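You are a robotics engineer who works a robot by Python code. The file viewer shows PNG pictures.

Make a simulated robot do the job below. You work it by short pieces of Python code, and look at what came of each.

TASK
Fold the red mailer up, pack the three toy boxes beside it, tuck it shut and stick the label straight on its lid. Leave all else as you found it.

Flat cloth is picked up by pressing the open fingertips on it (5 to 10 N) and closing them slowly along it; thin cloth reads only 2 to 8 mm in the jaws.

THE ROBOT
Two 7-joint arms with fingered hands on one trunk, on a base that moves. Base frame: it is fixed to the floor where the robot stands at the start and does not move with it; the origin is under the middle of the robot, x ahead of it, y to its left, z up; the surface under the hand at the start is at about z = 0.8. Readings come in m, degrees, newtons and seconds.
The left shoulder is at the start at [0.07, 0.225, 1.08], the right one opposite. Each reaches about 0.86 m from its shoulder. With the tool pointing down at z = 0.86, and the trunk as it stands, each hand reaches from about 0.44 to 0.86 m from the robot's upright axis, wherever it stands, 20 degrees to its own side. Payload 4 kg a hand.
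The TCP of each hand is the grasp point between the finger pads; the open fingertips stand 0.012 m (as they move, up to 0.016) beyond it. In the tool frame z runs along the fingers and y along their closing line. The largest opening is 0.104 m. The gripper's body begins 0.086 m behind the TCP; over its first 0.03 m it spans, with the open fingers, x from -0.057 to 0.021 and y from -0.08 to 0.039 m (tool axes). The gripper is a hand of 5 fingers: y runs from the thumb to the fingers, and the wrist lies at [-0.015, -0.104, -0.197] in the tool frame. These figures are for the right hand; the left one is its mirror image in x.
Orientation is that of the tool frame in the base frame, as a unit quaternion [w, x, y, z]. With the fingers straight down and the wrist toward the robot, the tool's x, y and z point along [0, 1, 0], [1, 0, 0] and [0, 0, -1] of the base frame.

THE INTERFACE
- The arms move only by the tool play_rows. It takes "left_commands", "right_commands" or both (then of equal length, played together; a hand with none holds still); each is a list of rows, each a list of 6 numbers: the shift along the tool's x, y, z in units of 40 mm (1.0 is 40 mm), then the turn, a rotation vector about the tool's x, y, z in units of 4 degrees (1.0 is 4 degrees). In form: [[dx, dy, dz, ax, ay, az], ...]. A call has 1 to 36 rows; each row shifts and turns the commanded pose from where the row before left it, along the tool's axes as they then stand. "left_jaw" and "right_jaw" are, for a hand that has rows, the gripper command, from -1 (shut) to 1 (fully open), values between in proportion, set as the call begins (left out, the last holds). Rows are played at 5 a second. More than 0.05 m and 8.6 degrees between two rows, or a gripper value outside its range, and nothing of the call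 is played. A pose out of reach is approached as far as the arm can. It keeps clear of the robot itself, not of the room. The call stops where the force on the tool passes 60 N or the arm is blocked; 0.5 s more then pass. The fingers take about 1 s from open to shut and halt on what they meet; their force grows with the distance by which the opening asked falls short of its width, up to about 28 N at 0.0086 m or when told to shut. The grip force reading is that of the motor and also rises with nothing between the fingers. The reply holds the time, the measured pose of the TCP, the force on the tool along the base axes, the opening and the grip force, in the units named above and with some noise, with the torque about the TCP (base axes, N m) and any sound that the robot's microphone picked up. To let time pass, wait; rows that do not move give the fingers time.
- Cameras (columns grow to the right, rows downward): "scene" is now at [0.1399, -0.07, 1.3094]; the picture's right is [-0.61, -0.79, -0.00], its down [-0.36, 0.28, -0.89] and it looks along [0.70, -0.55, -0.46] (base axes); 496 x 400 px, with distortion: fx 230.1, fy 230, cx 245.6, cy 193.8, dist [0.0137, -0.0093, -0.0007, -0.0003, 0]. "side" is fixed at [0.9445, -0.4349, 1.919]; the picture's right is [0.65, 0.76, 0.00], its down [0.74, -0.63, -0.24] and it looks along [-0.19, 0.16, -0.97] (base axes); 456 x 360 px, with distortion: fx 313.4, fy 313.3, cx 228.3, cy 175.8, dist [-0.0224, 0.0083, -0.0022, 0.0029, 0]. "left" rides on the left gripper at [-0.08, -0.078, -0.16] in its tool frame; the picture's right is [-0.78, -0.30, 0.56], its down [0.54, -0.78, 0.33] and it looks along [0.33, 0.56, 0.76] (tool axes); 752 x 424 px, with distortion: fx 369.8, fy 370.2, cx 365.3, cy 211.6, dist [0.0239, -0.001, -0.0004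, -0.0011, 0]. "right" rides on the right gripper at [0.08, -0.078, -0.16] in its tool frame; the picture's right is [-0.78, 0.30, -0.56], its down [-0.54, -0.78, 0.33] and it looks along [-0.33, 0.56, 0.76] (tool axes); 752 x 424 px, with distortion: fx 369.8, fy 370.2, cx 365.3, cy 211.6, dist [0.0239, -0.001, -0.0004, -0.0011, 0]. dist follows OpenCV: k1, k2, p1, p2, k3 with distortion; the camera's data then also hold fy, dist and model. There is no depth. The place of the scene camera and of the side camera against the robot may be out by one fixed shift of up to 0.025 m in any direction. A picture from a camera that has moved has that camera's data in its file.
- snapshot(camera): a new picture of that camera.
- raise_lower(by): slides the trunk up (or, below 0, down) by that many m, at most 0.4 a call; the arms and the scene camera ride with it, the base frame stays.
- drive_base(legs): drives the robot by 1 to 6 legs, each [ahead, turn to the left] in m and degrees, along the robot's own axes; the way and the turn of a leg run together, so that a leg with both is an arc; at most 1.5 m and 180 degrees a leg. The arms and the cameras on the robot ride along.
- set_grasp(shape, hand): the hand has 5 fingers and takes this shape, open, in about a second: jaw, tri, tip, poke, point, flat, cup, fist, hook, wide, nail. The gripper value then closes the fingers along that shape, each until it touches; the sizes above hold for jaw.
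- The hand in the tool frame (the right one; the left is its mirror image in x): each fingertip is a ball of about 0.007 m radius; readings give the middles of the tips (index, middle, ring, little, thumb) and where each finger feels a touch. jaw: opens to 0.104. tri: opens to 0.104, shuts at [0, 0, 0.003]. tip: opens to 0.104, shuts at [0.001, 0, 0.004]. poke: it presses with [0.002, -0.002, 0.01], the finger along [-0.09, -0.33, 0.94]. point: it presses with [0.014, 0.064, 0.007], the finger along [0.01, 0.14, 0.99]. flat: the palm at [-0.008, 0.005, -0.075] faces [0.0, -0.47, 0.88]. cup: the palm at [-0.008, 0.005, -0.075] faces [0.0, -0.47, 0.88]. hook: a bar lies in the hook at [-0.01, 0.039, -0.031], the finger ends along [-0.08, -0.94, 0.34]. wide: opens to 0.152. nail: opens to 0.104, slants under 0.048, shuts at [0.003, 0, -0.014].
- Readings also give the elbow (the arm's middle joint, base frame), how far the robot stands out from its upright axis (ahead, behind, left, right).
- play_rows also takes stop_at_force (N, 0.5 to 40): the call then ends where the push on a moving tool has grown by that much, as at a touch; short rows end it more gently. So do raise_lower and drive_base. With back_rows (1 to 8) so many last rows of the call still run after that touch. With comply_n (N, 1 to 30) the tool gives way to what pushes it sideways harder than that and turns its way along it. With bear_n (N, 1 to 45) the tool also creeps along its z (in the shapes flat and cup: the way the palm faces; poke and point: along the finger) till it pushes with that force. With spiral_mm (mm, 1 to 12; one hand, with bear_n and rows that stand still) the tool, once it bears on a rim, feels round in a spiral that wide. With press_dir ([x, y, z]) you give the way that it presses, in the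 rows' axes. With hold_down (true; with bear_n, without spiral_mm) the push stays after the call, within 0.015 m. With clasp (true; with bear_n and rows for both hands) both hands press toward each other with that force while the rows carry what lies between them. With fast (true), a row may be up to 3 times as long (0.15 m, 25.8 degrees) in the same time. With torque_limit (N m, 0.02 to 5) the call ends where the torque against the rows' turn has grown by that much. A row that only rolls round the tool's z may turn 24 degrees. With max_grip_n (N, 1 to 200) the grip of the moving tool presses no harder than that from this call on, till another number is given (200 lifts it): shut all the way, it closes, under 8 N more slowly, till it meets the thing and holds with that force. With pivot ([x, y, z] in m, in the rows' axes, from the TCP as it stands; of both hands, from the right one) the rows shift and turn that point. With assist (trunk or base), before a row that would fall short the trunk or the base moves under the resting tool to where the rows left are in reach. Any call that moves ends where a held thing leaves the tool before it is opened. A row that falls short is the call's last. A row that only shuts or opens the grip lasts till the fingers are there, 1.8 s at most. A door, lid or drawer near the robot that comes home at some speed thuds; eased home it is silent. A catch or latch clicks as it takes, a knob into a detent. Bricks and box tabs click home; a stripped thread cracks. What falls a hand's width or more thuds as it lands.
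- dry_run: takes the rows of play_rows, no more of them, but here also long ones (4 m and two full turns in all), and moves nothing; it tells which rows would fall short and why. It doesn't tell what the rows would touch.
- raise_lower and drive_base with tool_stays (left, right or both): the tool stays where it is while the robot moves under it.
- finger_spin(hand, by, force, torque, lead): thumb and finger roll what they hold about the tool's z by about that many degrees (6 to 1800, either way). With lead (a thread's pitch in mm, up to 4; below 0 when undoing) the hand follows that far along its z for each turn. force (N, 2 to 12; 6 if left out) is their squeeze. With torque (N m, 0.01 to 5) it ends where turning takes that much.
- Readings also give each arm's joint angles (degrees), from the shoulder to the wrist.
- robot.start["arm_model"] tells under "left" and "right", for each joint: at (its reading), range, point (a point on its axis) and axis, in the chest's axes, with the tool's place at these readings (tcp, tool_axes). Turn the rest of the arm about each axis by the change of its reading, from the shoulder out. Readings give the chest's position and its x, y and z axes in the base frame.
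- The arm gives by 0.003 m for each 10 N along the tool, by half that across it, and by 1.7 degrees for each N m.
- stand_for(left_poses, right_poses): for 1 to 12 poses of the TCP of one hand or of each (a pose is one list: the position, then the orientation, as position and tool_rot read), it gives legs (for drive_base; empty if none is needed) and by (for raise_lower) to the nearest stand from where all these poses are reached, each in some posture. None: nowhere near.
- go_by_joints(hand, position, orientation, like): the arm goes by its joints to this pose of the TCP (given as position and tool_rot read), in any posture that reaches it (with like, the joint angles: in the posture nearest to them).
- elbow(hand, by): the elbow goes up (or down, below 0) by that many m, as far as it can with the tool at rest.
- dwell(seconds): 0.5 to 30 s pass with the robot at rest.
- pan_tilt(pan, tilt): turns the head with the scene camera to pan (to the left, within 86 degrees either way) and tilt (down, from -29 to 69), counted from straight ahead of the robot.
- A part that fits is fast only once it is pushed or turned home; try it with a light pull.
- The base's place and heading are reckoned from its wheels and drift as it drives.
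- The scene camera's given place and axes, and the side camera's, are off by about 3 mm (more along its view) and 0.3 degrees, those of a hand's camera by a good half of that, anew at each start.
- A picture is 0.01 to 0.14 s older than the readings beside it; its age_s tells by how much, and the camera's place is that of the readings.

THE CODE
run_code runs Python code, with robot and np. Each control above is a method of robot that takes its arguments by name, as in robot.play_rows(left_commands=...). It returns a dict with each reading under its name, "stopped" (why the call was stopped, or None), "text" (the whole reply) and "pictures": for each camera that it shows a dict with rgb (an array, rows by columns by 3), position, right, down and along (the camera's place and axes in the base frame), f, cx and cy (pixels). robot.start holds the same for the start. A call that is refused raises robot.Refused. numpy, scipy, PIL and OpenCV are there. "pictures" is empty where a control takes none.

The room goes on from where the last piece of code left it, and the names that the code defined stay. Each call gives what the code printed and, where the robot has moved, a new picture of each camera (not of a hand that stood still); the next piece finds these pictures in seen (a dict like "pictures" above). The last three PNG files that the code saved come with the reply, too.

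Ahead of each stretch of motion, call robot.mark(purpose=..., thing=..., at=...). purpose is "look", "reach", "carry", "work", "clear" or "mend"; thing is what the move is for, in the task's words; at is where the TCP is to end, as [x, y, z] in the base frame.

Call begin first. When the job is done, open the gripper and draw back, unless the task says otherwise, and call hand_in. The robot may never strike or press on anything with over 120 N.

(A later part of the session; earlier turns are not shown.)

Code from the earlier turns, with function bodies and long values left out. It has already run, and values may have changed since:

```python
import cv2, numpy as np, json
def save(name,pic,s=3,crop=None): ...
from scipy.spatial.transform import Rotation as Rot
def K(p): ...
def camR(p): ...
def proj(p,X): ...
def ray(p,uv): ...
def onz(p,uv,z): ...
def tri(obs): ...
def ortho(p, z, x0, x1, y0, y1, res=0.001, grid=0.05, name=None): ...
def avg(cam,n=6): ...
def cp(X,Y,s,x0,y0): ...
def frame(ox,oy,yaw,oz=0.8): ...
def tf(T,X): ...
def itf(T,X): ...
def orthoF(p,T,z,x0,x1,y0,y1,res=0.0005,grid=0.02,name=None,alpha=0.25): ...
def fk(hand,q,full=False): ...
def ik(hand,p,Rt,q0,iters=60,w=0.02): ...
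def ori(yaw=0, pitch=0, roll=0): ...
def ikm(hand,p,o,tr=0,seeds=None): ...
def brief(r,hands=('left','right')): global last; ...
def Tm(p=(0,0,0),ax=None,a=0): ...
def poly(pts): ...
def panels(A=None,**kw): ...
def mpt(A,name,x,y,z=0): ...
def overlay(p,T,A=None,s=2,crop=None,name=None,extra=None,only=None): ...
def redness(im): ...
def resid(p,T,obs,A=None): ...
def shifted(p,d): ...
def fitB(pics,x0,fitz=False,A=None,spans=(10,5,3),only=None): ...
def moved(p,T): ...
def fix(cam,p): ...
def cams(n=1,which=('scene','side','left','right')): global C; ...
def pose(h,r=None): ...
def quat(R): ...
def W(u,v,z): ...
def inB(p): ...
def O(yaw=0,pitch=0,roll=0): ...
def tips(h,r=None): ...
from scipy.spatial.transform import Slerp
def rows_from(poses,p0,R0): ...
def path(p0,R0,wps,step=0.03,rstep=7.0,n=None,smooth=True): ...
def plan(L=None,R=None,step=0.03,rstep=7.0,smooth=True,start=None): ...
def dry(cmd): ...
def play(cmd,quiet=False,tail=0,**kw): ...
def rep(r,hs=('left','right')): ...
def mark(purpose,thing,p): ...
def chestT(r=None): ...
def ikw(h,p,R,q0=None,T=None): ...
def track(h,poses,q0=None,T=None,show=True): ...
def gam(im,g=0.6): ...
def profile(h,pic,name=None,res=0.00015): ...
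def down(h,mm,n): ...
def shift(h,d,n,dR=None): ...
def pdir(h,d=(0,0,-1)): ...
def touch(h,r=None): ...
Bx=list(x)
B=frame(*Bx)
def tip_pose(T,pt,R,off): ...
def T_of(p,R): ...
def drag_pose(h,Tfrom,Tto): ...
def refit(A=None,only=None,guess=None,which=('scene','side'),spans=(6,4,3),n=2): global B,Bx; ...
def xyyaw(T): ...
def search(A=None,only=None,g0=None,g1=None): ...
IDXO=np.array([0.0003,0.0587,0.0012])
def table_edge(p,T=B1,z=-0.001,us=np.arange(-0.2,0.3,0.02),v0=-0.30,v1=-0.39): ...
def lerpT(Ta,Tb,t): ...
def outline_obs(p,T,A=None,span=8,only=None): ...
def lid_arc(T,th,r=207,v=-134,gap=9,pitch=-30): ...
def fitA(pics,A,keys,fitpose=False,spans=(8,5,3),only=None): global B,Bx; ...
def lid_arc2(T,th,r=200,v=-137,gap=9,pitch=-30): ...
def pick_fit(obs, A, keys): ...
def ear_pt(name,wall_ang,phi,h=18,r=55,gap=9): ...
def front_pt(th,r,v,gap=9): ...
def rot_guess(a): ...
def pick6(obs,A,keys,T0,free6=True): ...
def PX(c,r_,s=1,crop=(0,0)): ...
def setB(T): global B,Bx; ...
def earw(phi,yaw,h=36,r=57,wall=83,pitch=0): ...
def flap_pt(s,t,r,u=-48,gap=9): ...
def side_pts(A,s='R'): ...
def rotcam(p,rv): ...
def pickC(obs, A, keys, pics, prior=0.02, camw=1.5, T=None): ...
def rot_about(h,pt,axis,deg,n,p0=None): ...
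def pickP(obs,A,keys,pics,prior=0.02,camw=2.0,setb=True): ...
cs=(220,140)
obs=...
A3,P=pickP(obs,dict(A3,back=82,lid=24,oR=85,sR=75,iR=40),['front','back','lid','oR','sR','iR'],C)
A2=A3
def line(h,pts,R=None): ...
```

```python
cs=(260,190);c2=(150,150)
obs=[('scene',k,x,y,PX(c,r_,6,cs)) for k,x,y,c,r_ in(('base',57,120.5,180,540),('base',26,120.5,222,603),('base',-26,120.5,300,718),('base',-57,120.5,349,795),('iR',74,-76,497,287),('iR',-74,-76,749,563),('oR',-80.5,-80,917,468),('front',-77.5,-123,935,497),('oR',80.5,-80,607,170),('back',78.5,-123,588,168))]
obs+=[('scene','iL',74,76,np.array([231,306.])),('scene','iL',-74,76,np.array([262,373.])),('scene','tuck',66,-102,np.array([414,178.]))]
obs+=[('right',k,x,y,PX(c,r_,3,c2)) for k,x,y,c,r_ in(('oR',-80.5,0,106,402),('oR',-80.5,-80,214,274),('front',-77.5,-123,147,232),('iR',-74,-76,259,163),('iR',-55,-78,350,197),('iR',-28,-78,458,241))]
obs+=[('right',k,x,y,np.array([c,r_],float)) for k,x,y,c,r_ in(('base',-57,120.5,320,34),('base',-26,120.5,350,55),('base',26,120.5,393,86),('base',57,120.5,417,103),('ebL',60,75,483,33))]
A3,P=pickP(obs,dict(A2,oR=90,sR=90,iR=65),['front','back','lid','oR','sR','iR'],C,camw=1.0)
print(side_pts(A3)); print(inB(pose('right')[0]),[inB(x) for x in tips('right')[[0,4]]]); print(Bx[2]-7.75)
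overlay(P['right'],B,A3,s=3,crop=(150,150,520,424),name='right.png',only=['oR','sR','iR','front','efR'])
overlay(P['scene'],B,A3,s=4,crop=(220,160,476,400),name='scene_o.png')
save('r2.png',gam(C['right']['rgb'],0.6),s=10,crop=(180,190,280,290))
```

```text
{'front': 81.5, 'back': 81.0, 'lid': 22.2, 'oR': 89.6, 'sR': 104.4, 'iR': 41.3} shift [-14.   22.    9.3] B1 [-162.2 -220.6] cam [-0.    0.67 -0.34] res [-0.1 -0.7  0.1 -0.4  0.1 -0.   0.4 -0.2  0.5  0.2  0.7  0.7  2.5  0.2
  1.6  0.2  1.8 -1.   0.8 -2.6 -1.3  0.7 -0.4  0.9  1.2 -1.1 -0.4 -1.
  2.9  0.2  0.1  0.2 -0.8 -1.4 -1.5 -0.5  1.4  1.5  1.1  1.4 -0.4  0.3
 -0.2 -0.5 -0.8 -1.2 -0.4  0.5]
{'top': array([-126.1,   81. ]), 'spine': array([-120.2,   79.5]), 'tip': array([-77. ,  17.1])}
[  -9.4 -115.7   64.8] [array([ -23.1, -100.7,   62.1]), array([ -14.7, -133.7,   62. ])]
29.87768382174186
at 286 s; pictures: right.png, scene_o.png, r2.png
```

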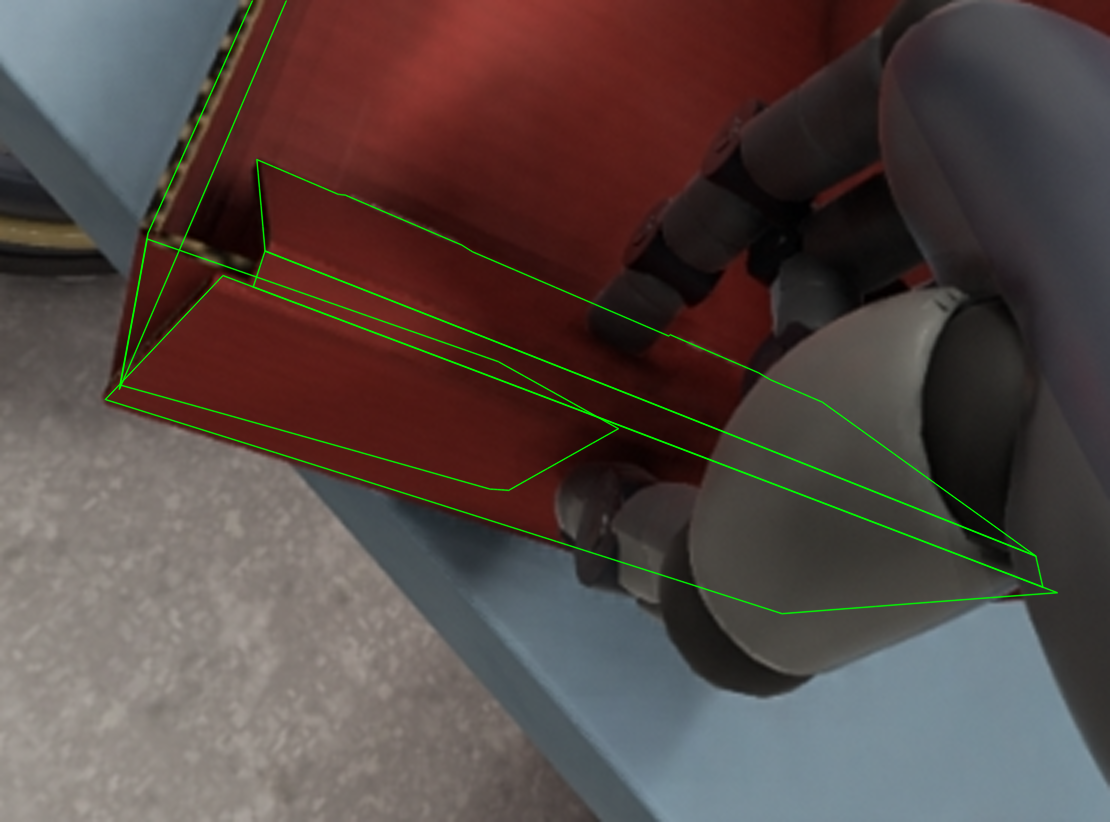

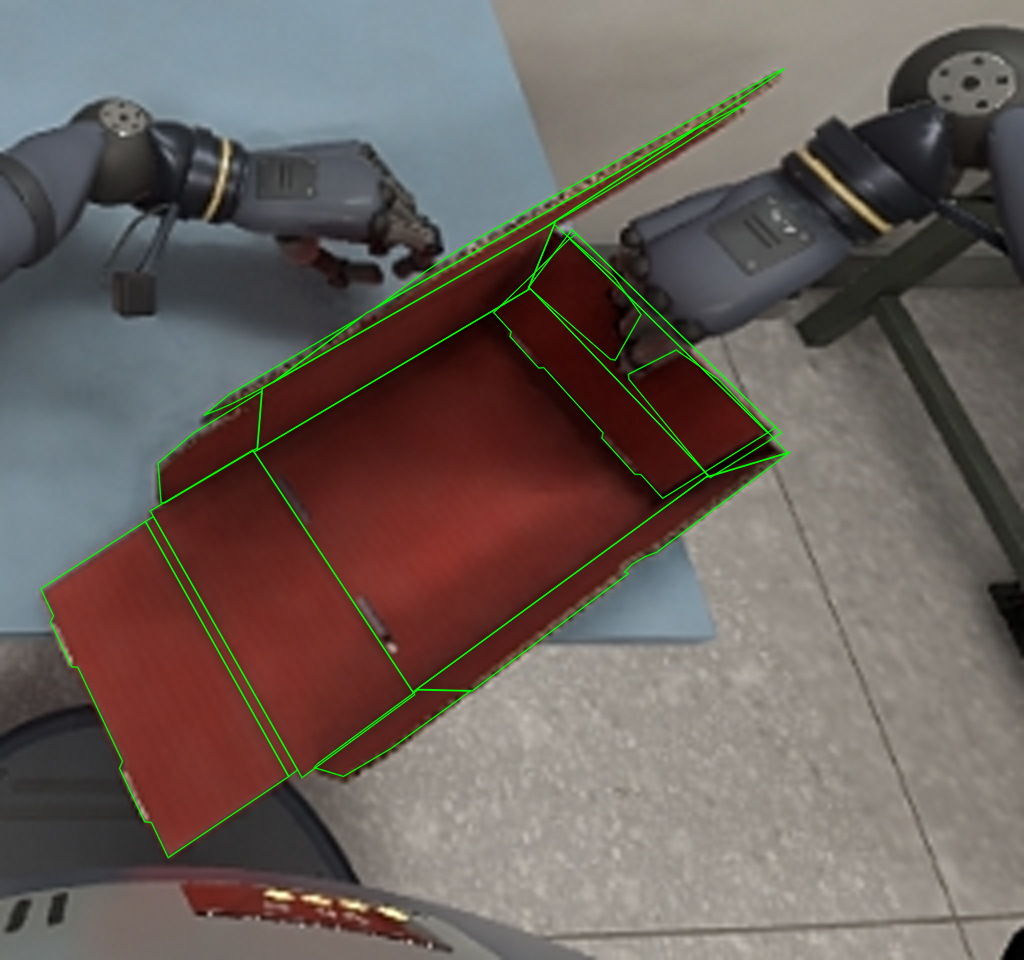

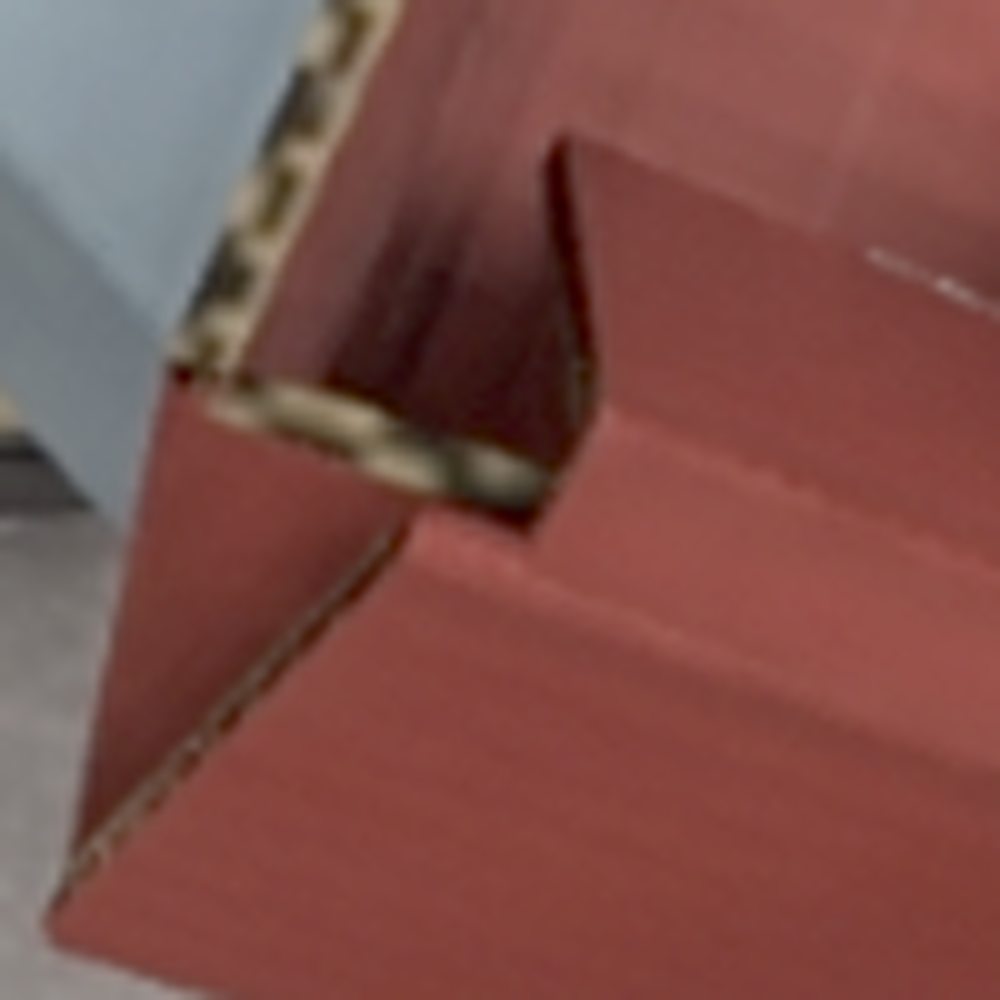

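```python
A2=A3
mark('mend','right side wall of the red mailer (regrip deeper)',W(-12,-128,86))
dz=4.3
r=play(line('right',[(-11,-109,67+dz),(-12,-104,70+dz),(-12,-103,72+dz)],O(90,0)),right_jaw=-0.1,max_grip_n=15,tail=1)
cams(1)
save('right.png',gam(C['right']['rgb'],0.7),s=1.5)
```

```text
t 286.8 stopped: None base [0.1768, -0.5999, 8.2] chest z 1.2379
  > right_touch: [[-0.0012, 0.0373, 0.0083], -, -, -, -]
  > right joints allow a turn about the tool's z of: [210.0, -110.0]
  > stops so far: 1, the hardest at 64 N
  right tcp [ -13.9 -100.8   70.5] F [0.  0.5 0.4] w 0.0559 g 0.1 idx [-13.  -62.1  66.3] thumb [ -13.8 -133.3   67.1] q [  16   54  -19   98   93 -101  -96] elb [-296. -126.  254.]
at 288 s; pictures: scene, right, side, right.png
```

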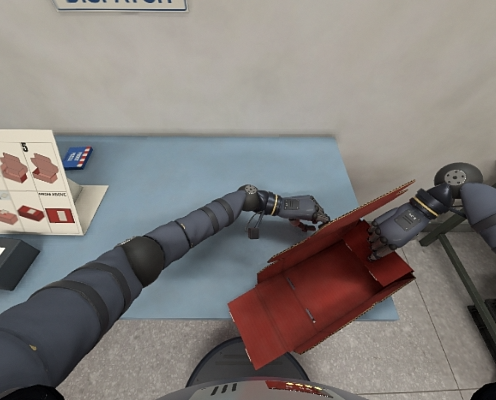

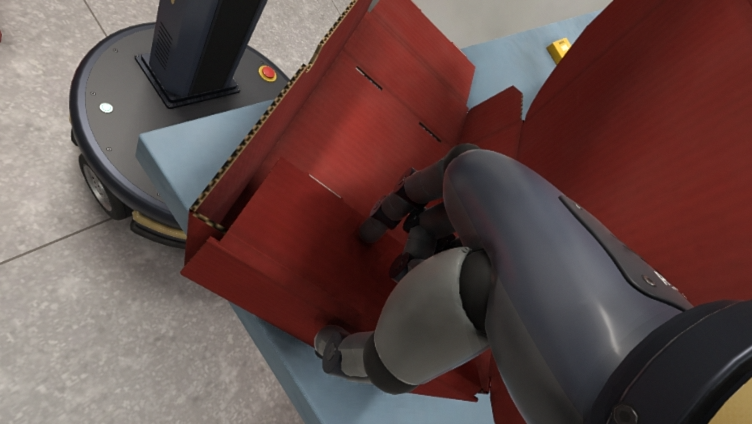

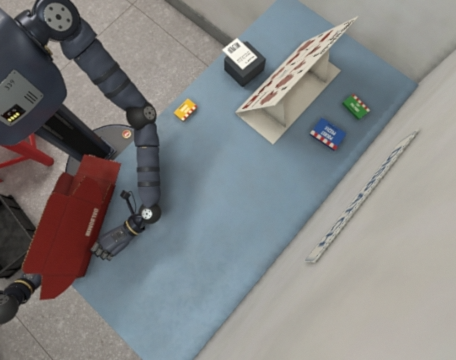

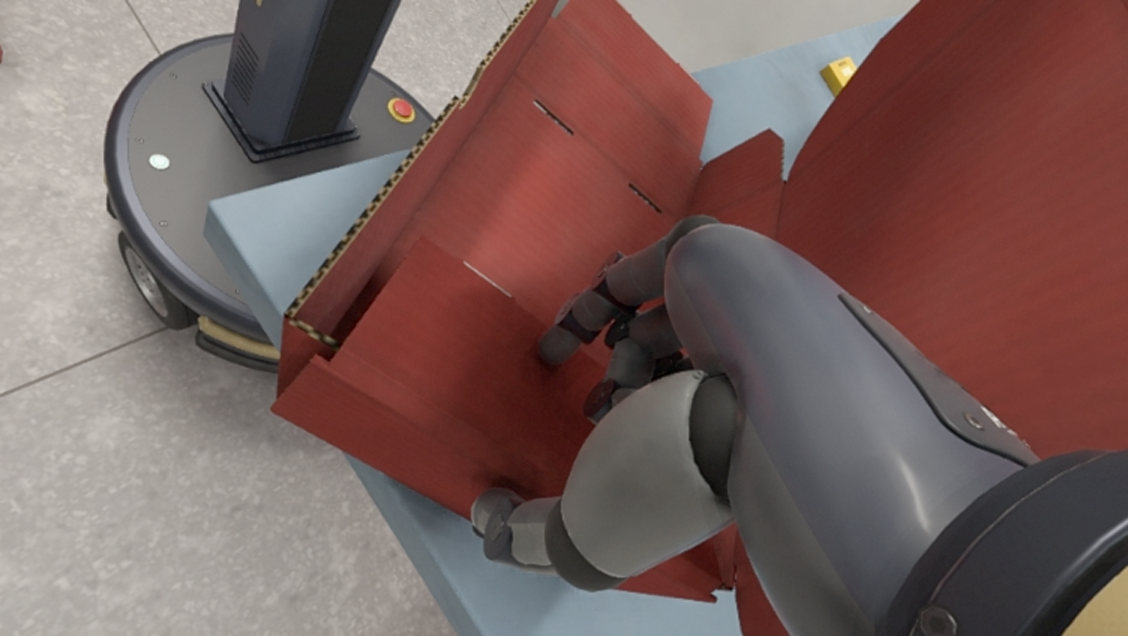

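```python
Rw=[tip_pose(B,(-13,-66,70),ori(90,-20),IDXO)]
r=play(plan(R=Rw,step=0.012,rstep=6.8),right_jaw=1.0)
r=robot.set_grasp(shape='jaw',hand='right'); rep(r,('right',))
print([inB(x) for x in tips('right')])
cams(1)
save('right.png',gam(C['right']['rgb'],0.7),s=1.5)
overlay(C['scene'],B,dict(A2,oR=87,sR=90,iR=25),s=4,crop=(220,160,476,400),name='scene_o.png')
```

```text
t 288.7 stopped: None base [0.1768, -0.5999, 8.2] chest z 1.238
  > right_touch: [[0.0012, 0.0624, 0.0072], -, -, -, -]
  > right joints allow a turn about the tool's z of: [170.0, -150.0]
  > stops so far: 1, the hardest at 64 N
  right tcp [ -11.1 -120.8   91.1] F [0.4 0.1 0.6] w 0.099 g 0.1 idx [-11.9 -63.5  69.2] thumb [ -10.7 -176.8  109.6] q [ 18  58 -22 111  78 -99 -86] elb [-304. -139.  271.]
t 289.9 stopped: None base [0.1768, -0.5999, 8.2] chest z 1.238
  > right_touch: [-, [-0.0063, 0.0518, 0.0111], -, -, -]
  > stops so far: 1, the hardest at 64 N
  right tcp [ -11.  -120.9   91. ] F [ 0.2 -0.6  0. ] w 0.0944 g 0.0 idx [-15.9 -68.5  67.6] thumb [ -10.7 -176.9  109.6] q [ 18  58 -22 111  78 -99 -86] elb [-302. -139.  270.]
[array([-15.9, -68.5,  67.6]), array([  0.2, -74.7,  69.8]), array([ 17.8, -74.1,  71.4]), array([ 32. , -72.4,  88.8]), array([ -10.7, -176.9,  109.6])]
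at 290 s; pictures: scene, right, side, right.png, scene_o.png
```

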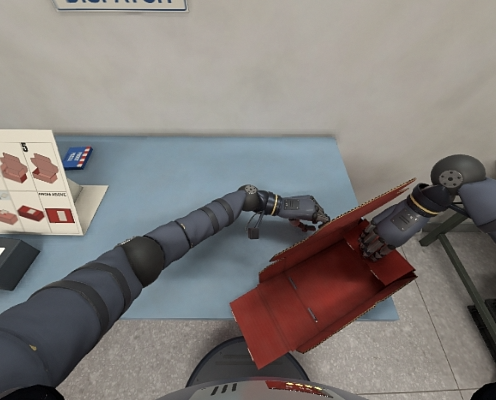

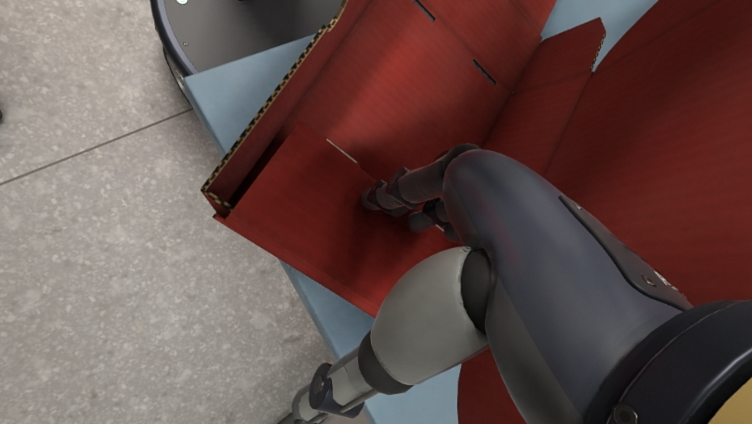

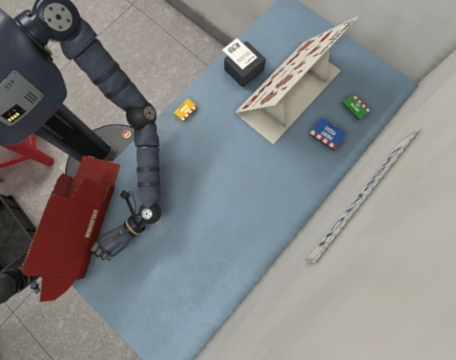

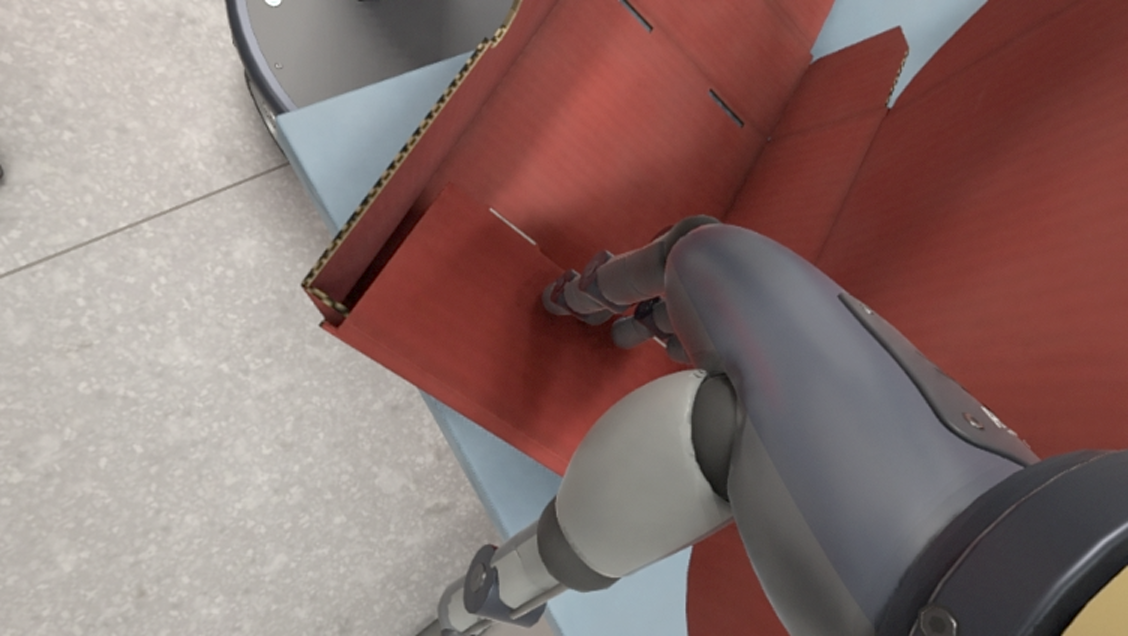

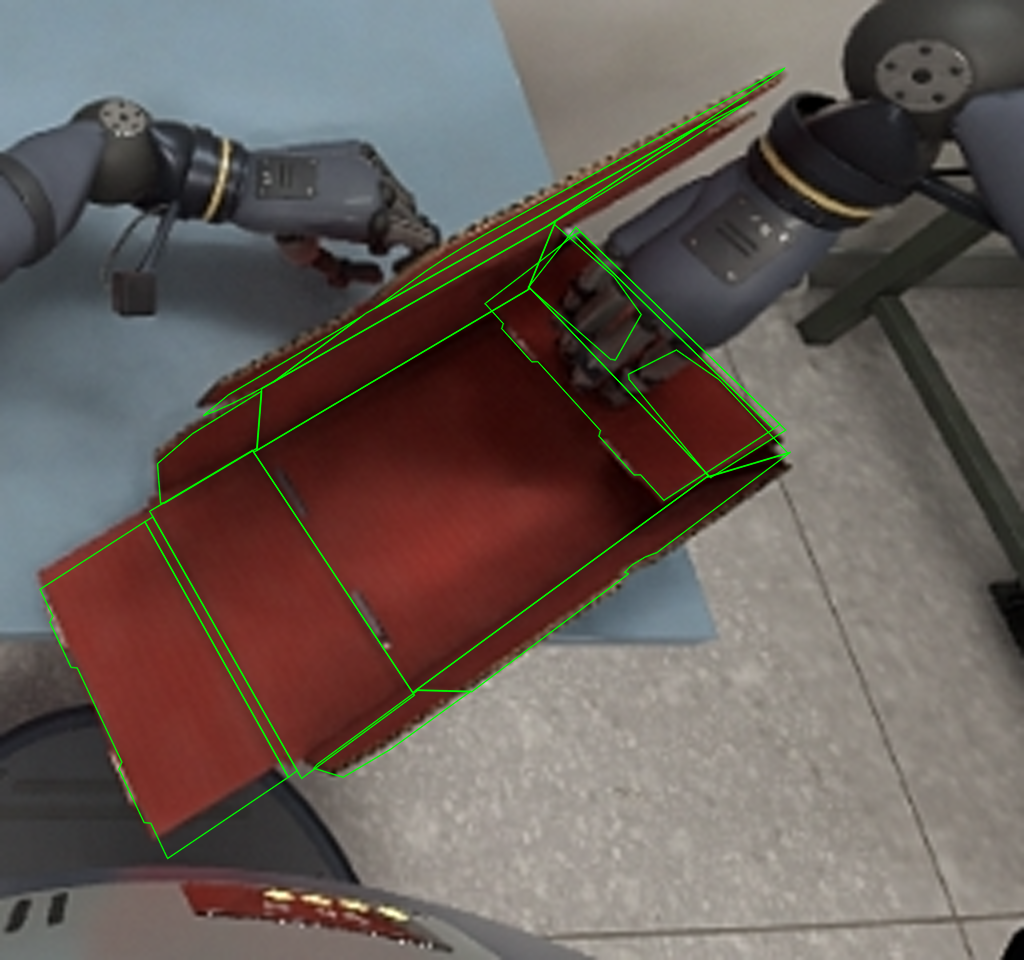

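```python
mark('work','right side wall of the red mailer (pinch it shut)',W(-10,-120,33))
r=play(line('right',[(-11,-116,85),(-10.5,-109,77),(-10,-103,70)],O(88.5,0)),right_jaw=0.1,max_grip_n=15)
r=play(line('right',[(-10,-104,63),(-10,-106,56),(-10,-108,50)],O(88.5,0)),right_jaw=-0.3,stop_at_force=15)
cams(1)
save('right.png',gam(C['right']['rgb'],0.7),s=1.5)
```

```text
t 291.2 stopped: None base [0.1768, -0.5999, 8.2] chest z 1.238
  > right_touch: [[0.0058, 0.0332, 0.0106], -, -, -, [0.0004, -0.0302, 0.003]]
  > right joints allow a turn about the tool's z of: [210.0, -110.0]
  > stops so far: 1, the hardest at 64 N
  right tcp [ -11.4 -104.4   71. ] F [-1.  -0.3  1.3] w 0.0605 g 13.8 idx [-17.2 -68.1  67.6] thumb [ -13.  -141.6   66.9] q [  16   54  -19   97   94 -100  -96] elb [-299. -128.  256.]
t 293.0 stopped: stopped in row 3 (right hand): the force on the tool changed by as much as was asked; the commanded pose now lies on the row's line, as far along as the tool got base [0.1768, -0.5999, 8.3] chest z 1.2378
  > right_touch: [[0.0064, 0.0218, 0.0088], [-0.0115, 0.0259, 0.0123], -, -, [-0.0005, -0.0181, 0.0015]]
  > right joints allow a turn about the tool's z of: [220.0, -110.0]
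  > stops so far: 1, the hardest at 64 N
  > stopped in row 3 (right hand): the force on the tool changed by as much as was asked; the commanded pose now lies on the row's line, as far along as the tool got
  right tcp [  -9.4 -102.3   63.1] F [ 0.9 -0.8  1.6] w 0.0373 g 5.1 idx [-14.6 -75.9  59.3] thumb [ -10.1 -126.3   60.4] q [  16   54  -20   97   93 -100  -96] elb [-297. -129.  249.]
at 293 s; pictures: scene, right, side, right.png
```

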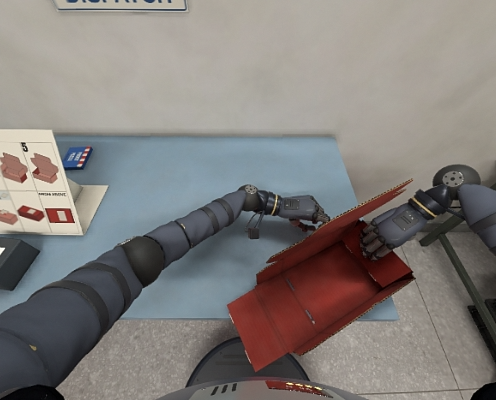

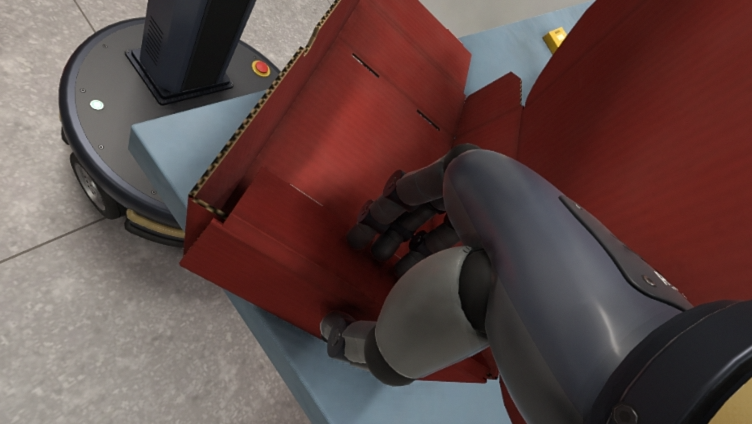

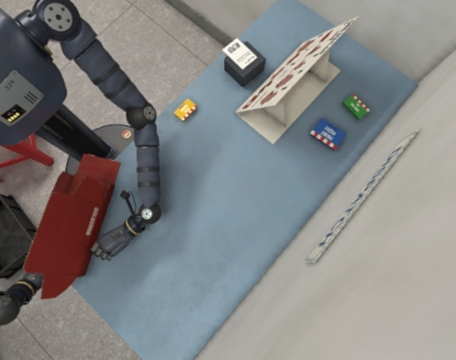

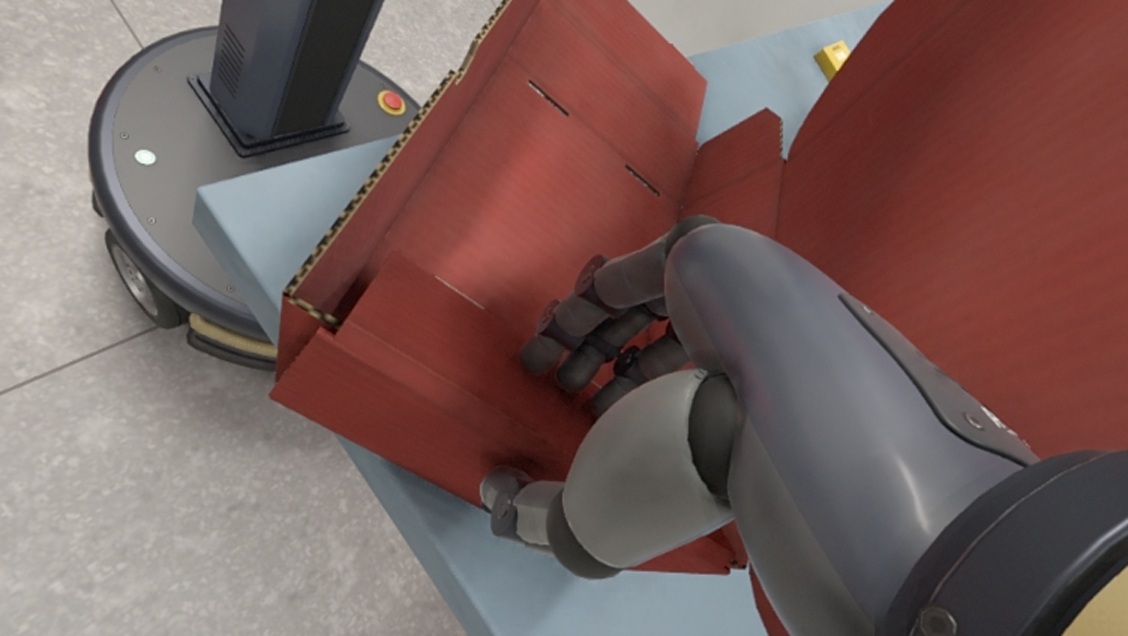

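```python
cams(6)
save('r1.png',gam(C['right']['rgb'],0.45),s=9,crop=(175,160,305,280))
save('r2.png',gam(C['right']['rgb'],0.45),s=9,crop=(420,290,540,400))
save('s1.png',gam(C['scene']['rgb'],0.45),s=10,crop=(325,205,430,305))
```

```text
at 293 s; pictures: r1.png, r2.png, s1.png
```

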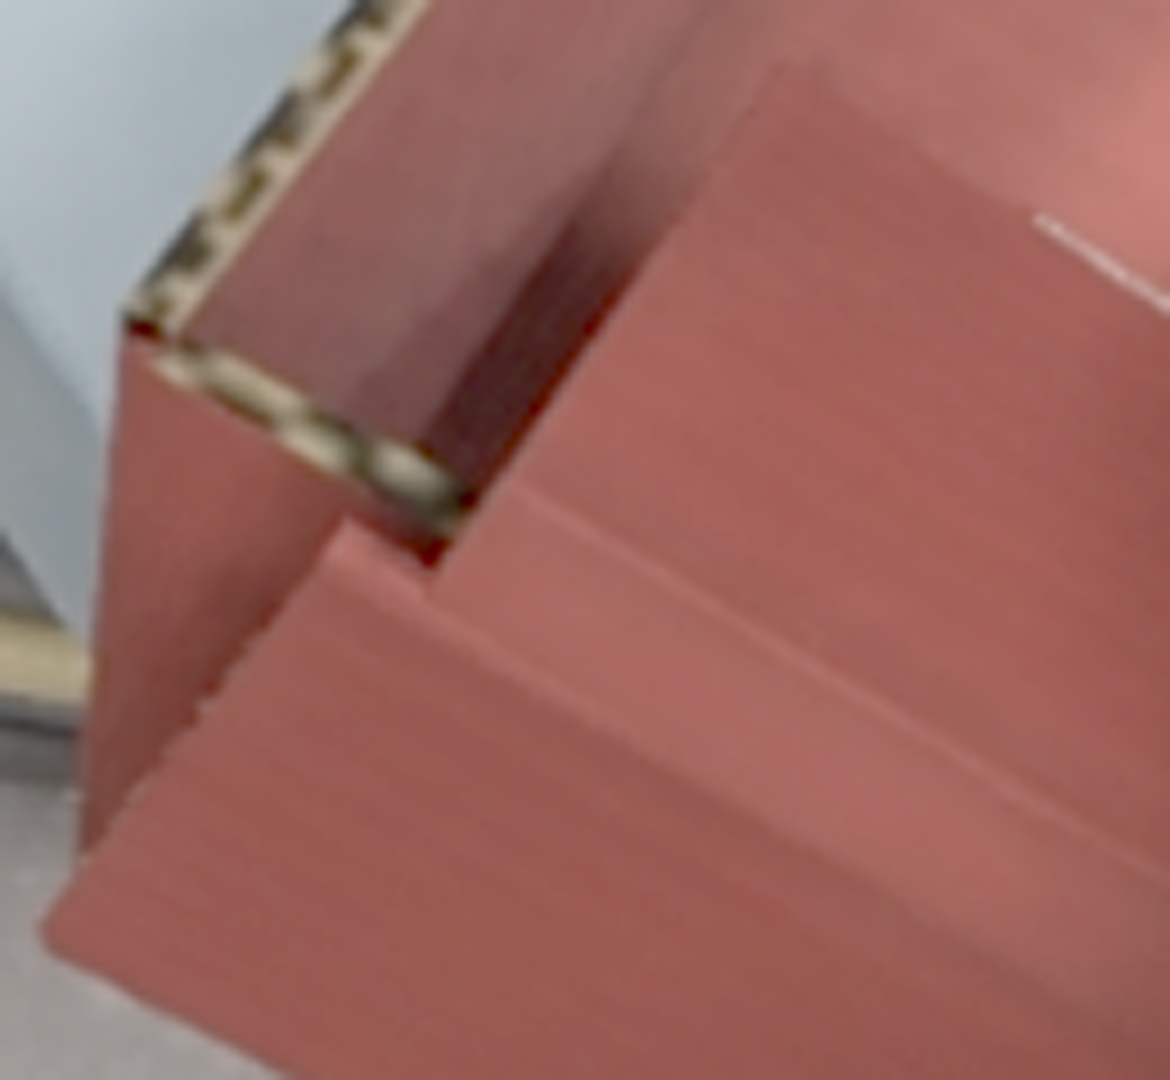

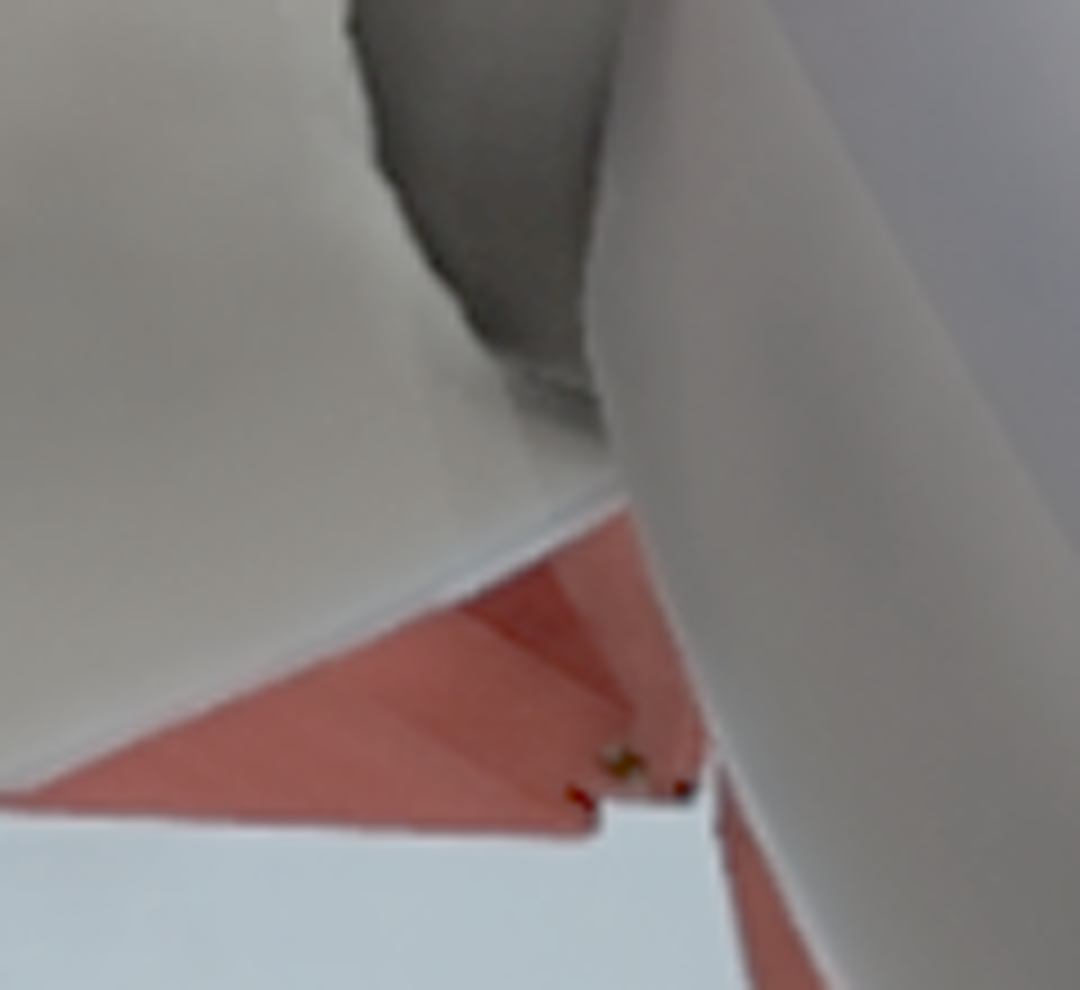

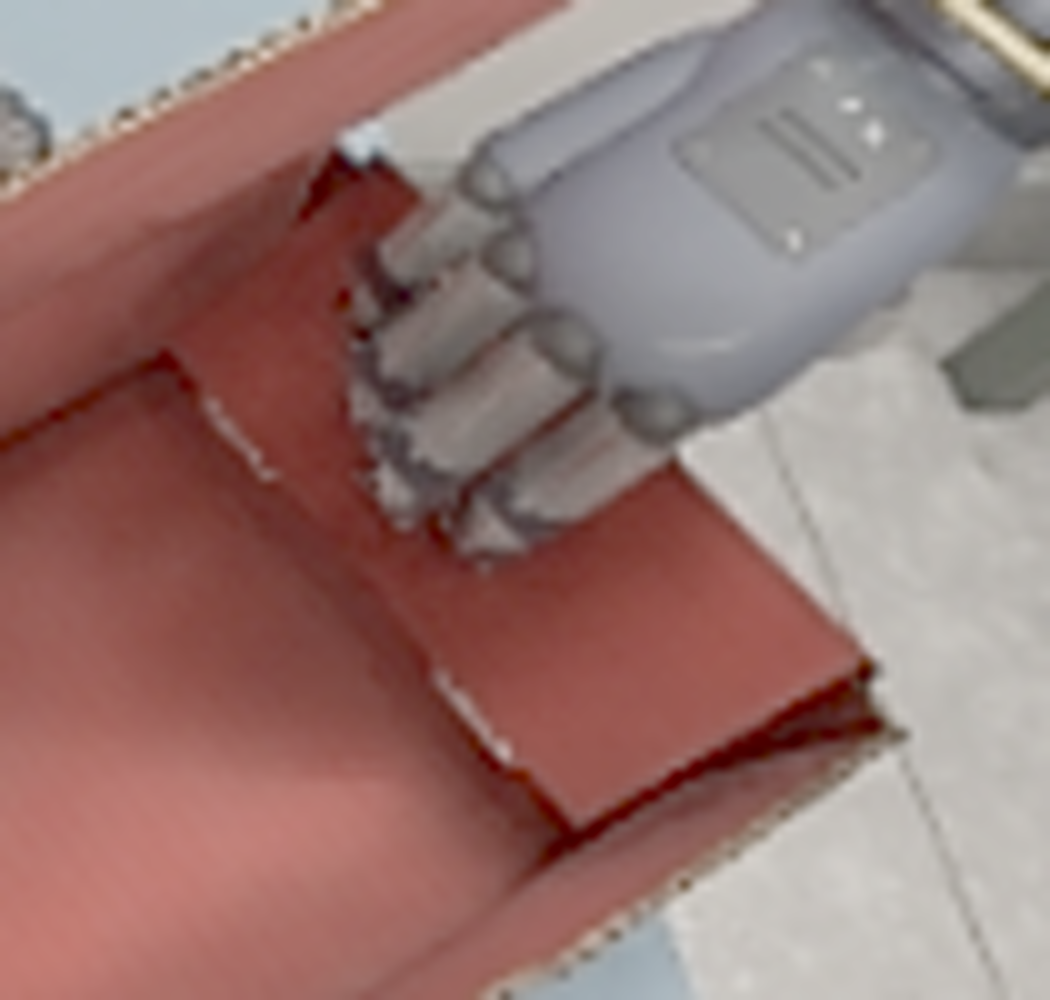

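```python
c1=(175,160);c2=(420,290);cs=(325,205)
R_=C['right']
obs=[('scene',k,x,y,PX(c,r_,10,cs)) for k,x,y,c,r_ in(('iR',74,-76,165,352),('iR',-74,-76,575,828),('oR',-80.5,-80,870,665),('front',-77.5,-123,900,735),('oR',80.5,-80,372,163),('back',78.5,-123,335,150))]
obs+=[('scene','iL',74,76,np.array([226.5,304.])),('scene','iL',-74,76,np.array([256,369.]))]
obs+=[('right',k,x,y,PX(c,r_,9,c1)) for k,x,y,c,r_ in(('oR',-80.5,0,50,925),('oR',-80.5,-80,345,535),('front',-77.5,-123,150,322),('iR',-74,-76,778,65),('iR',-55,-78,1035,215))]
obs+=[('right',k,x,y,PX(c,r_,9,c2)) for k,x,y,c,r_ in(('oR',80.5,-80,595,822),('back',78.5,-123,695,790))]
obs+=[('right',k,x,y,PX(c,r_,1.5)) for k,x,y,c,r_ in(('base',-57,120.5,530,82),('base',-26,120.5,567,114),('base',26,120.5,627,166),('base',57,120.5,659,194),('ebL',60,75,767,109))]
A3,P=pickP(obs,dict(A2,oR=89,sR=85,iR=45),['front','back','oR','iR'],C,camw=1.0)
print(side_pts(A3)); print(inB(pose('right')[0]),[inB(x) for x in tips('right')]); print(Bx[2]-7.75)
pr_=P['right']
def on_u(p,uv,u):
    d=ray(p,np.array(uv,float)); d=np.array(d).reshape(-1)[-3:]; o=itf(B,np.array(p['position']))*1000; d=B[:3,:3].T@d; return (o+d*(u-o[0])/d[0]).round(1)
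print('cam',inB(pr_['position']))
for nm,uv in(('rear outer wall corner',PX(597,835,9,c2)),('rear notch',PX(570,790,9,c2)),('rear inner crease',PX(635,715,9,c2)),('rear inner edge pt',PX(550,560,9,c2))): print(nm,on_u(pr_,uv,76.5 if 'corner' not in nm else 80.5))
for s_ in (60,75,90,105,120):
    pn=panels(dict(A3,sR=s_)); T=B@pn['sR'][0]
    f=lambda x,y: proj(pr_,tf(T,np.array([x,y,-1.25])/1000))[0]
    print(s_,'front',((f(-76.5,-6)-f(-76.5,0))*9).round(),'rear',((f(76.5,-6)-f(76.5,0))*9).round())
```

```text
{'front': 80.1, 'back': 82.8, 'oR': 88.0, 'iR': 47.1} shift [ 0.5  7.6 -2. ] B1 [-165.5 -213.8] cam [ 0.45 -0.22 -0.16] res [-0.5 -1.4  0.3  0.2  2.7 -0.1  1.6 -1.   1.3 -2.5  1.  -2.3 -0.6 -0.3
 -1.3  2.3 -0.9 -0.9  1.6 -0.4  0.3 -0.5  0.  -0.7 -1.2  0.   3.2  1.1
  0.1  0.8  0.3  0.1  0.4  0.7 -1.2 -0.  -1.3  0.  -0.6 -1.1]
{'top': array([-128.3,   81. ]), 'spine': array([-122.3,   81.7]), 'tip': array([-64.2,  32.7])}
[  -6.  -110.2   63.1] [array([-12.1, -83.9,  59.3]), array([  4.5, -82.3,  60.3]), array([ 20.3, -86.9,  63.5]), array([ 36.8, -86. ,  74.4]), array([  -5.8, -134.2,   60.4])]
27.830811676586883
cam [ -85.  -190.1  223.2]
rear outer wall corner [  80.5 -128.4   79.1]
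rear notch [  76.5 -127.4   80.2]
rear inner crease [  76.5 -123.1   84.4]
rear inner edge pt [  76.5 -113.5   76.7]
60 front [  82. -116.] rear [ 54. -90.]
75 front [  79. -116.] rear [  35. -101.]
90 front [  72. -109.] rear [  14. -104.]
105 front [ 59. -94.] rear [  -8. -101.]
120 front [ 43. -73.] rear [-28. -91.]
at 293 s; pictures: none, as the robot has not moved
```

```python
A2=dict(A3,sR=63,iR=69)
pl,Rl=pose('left'); print(inB(tips('left')[0]))
offL=Rl.T@(tips('left')[0]-pl)
Lw=[tip_pose(B,pt,ori(-124,43),offL) for pt in((108,-40,56),(89.5,-45,56))]
track('left',Lw)
mark('work','back wall of the red mailer',Lw[-1][0])
r=play(plan(L=Lw[:1],step=0.02,rstep=4))
r=play(plan(L=Lw[1:],step=0.006,rstep=4),tail=2,stop_at_force=5)
cams(1)
A3=fitA([C['scene'],C['side']],dict(A2,back=89),['front','back','lid'],True,spans=(6,4,2))
overlay(C['scene'],B,A3,s=4,crop=(220,160,476,400),name='scene_o.png')
overlay(C['left'],B,A3,s=1.5,name='left.png',only=['back','lid','ebL','dL'])
overlay(C['right'],B,A3,s=1.5,name='right.png')
```

```text
[122.2 -28.7  55.5]
[110. -42.  39.] [ 35  -2 -52  57 110 -53 -93] 0.0 0.0 elb [131. 409. 173.]
[ 91. -47.  39.] [ 32  -3 -50  59 104 -52 -90] 0.0 0.0 elb [116. 407. 165.]
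t 293.7 stopped: None base [0.1768, -0.5999, 8.2] chest z 1.238
  > right_touch: [[0.0063, 0.0211, 0.0082], [-0.0119, 0.0251, 0.0117], -, -, [0.0003, -0.0182, 0.0028]]
  > left joints allow a turn about the tool's z of: [50.0, -70.0]
  > stops so far: 1, the hardest at 64 N
  left tcp [109.  -40.9  39. ] F [-0.4  0.8 -0.9] w 0.0082 g 0.0 idx [107.1 -39.2  56.4] thumb [117.3 -23.4  41.9] q [ 40   2 -66  57 126 -46 -98] elb [159. 415. 193.]
t 295.1 stopped: None base [0.1768, -0.5999, 8.3] chest z 1.238
  > left_mean force: [1.34, 1.81, 0.14]
  > left_touch: [[-0.0048, 0.0328, -0.0195], -, -, -, -]
  > right_mean force: [-0.91, -0.08, 3.67]
  > right_touch: [[0.006, 0.0221, 0.0091], [-0.0121, 0.0247, 0.0119], -, -, [0.0007, -0.0184, 0.003]]
  > left joints allow a turn about the tool's z of: [50.0, -70.0]
  > stops so far: 1, the hardest at 64 N
  left tcp [ 92.6 -46.4  37.7] F [ 1.9  0.9 -0.3] w 0.0082 g 0.0 idx [ 90.5 -42.6  56.1] thumb [100.9 -28.9  40.7] q [ 39   1 -67  59 124 -44 -96] elb [156. 416. 187.]
{'front': 80.1, 'back': 89.6, 'lid': 16.2} n {'front': 7, 'back': 9, 'lid': 19, 'tuck': 12, 'efL': 6, 'oL': 1, 'iL': 22, 'ebR': 2, 'oR': 2, 'sR': 4, 'iR': 4} sd 0.27 pose [-167.2 -212.7] 28.17
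at 295 s; pictures: scene, left, side, scene_o.png, left.png, right.png
```

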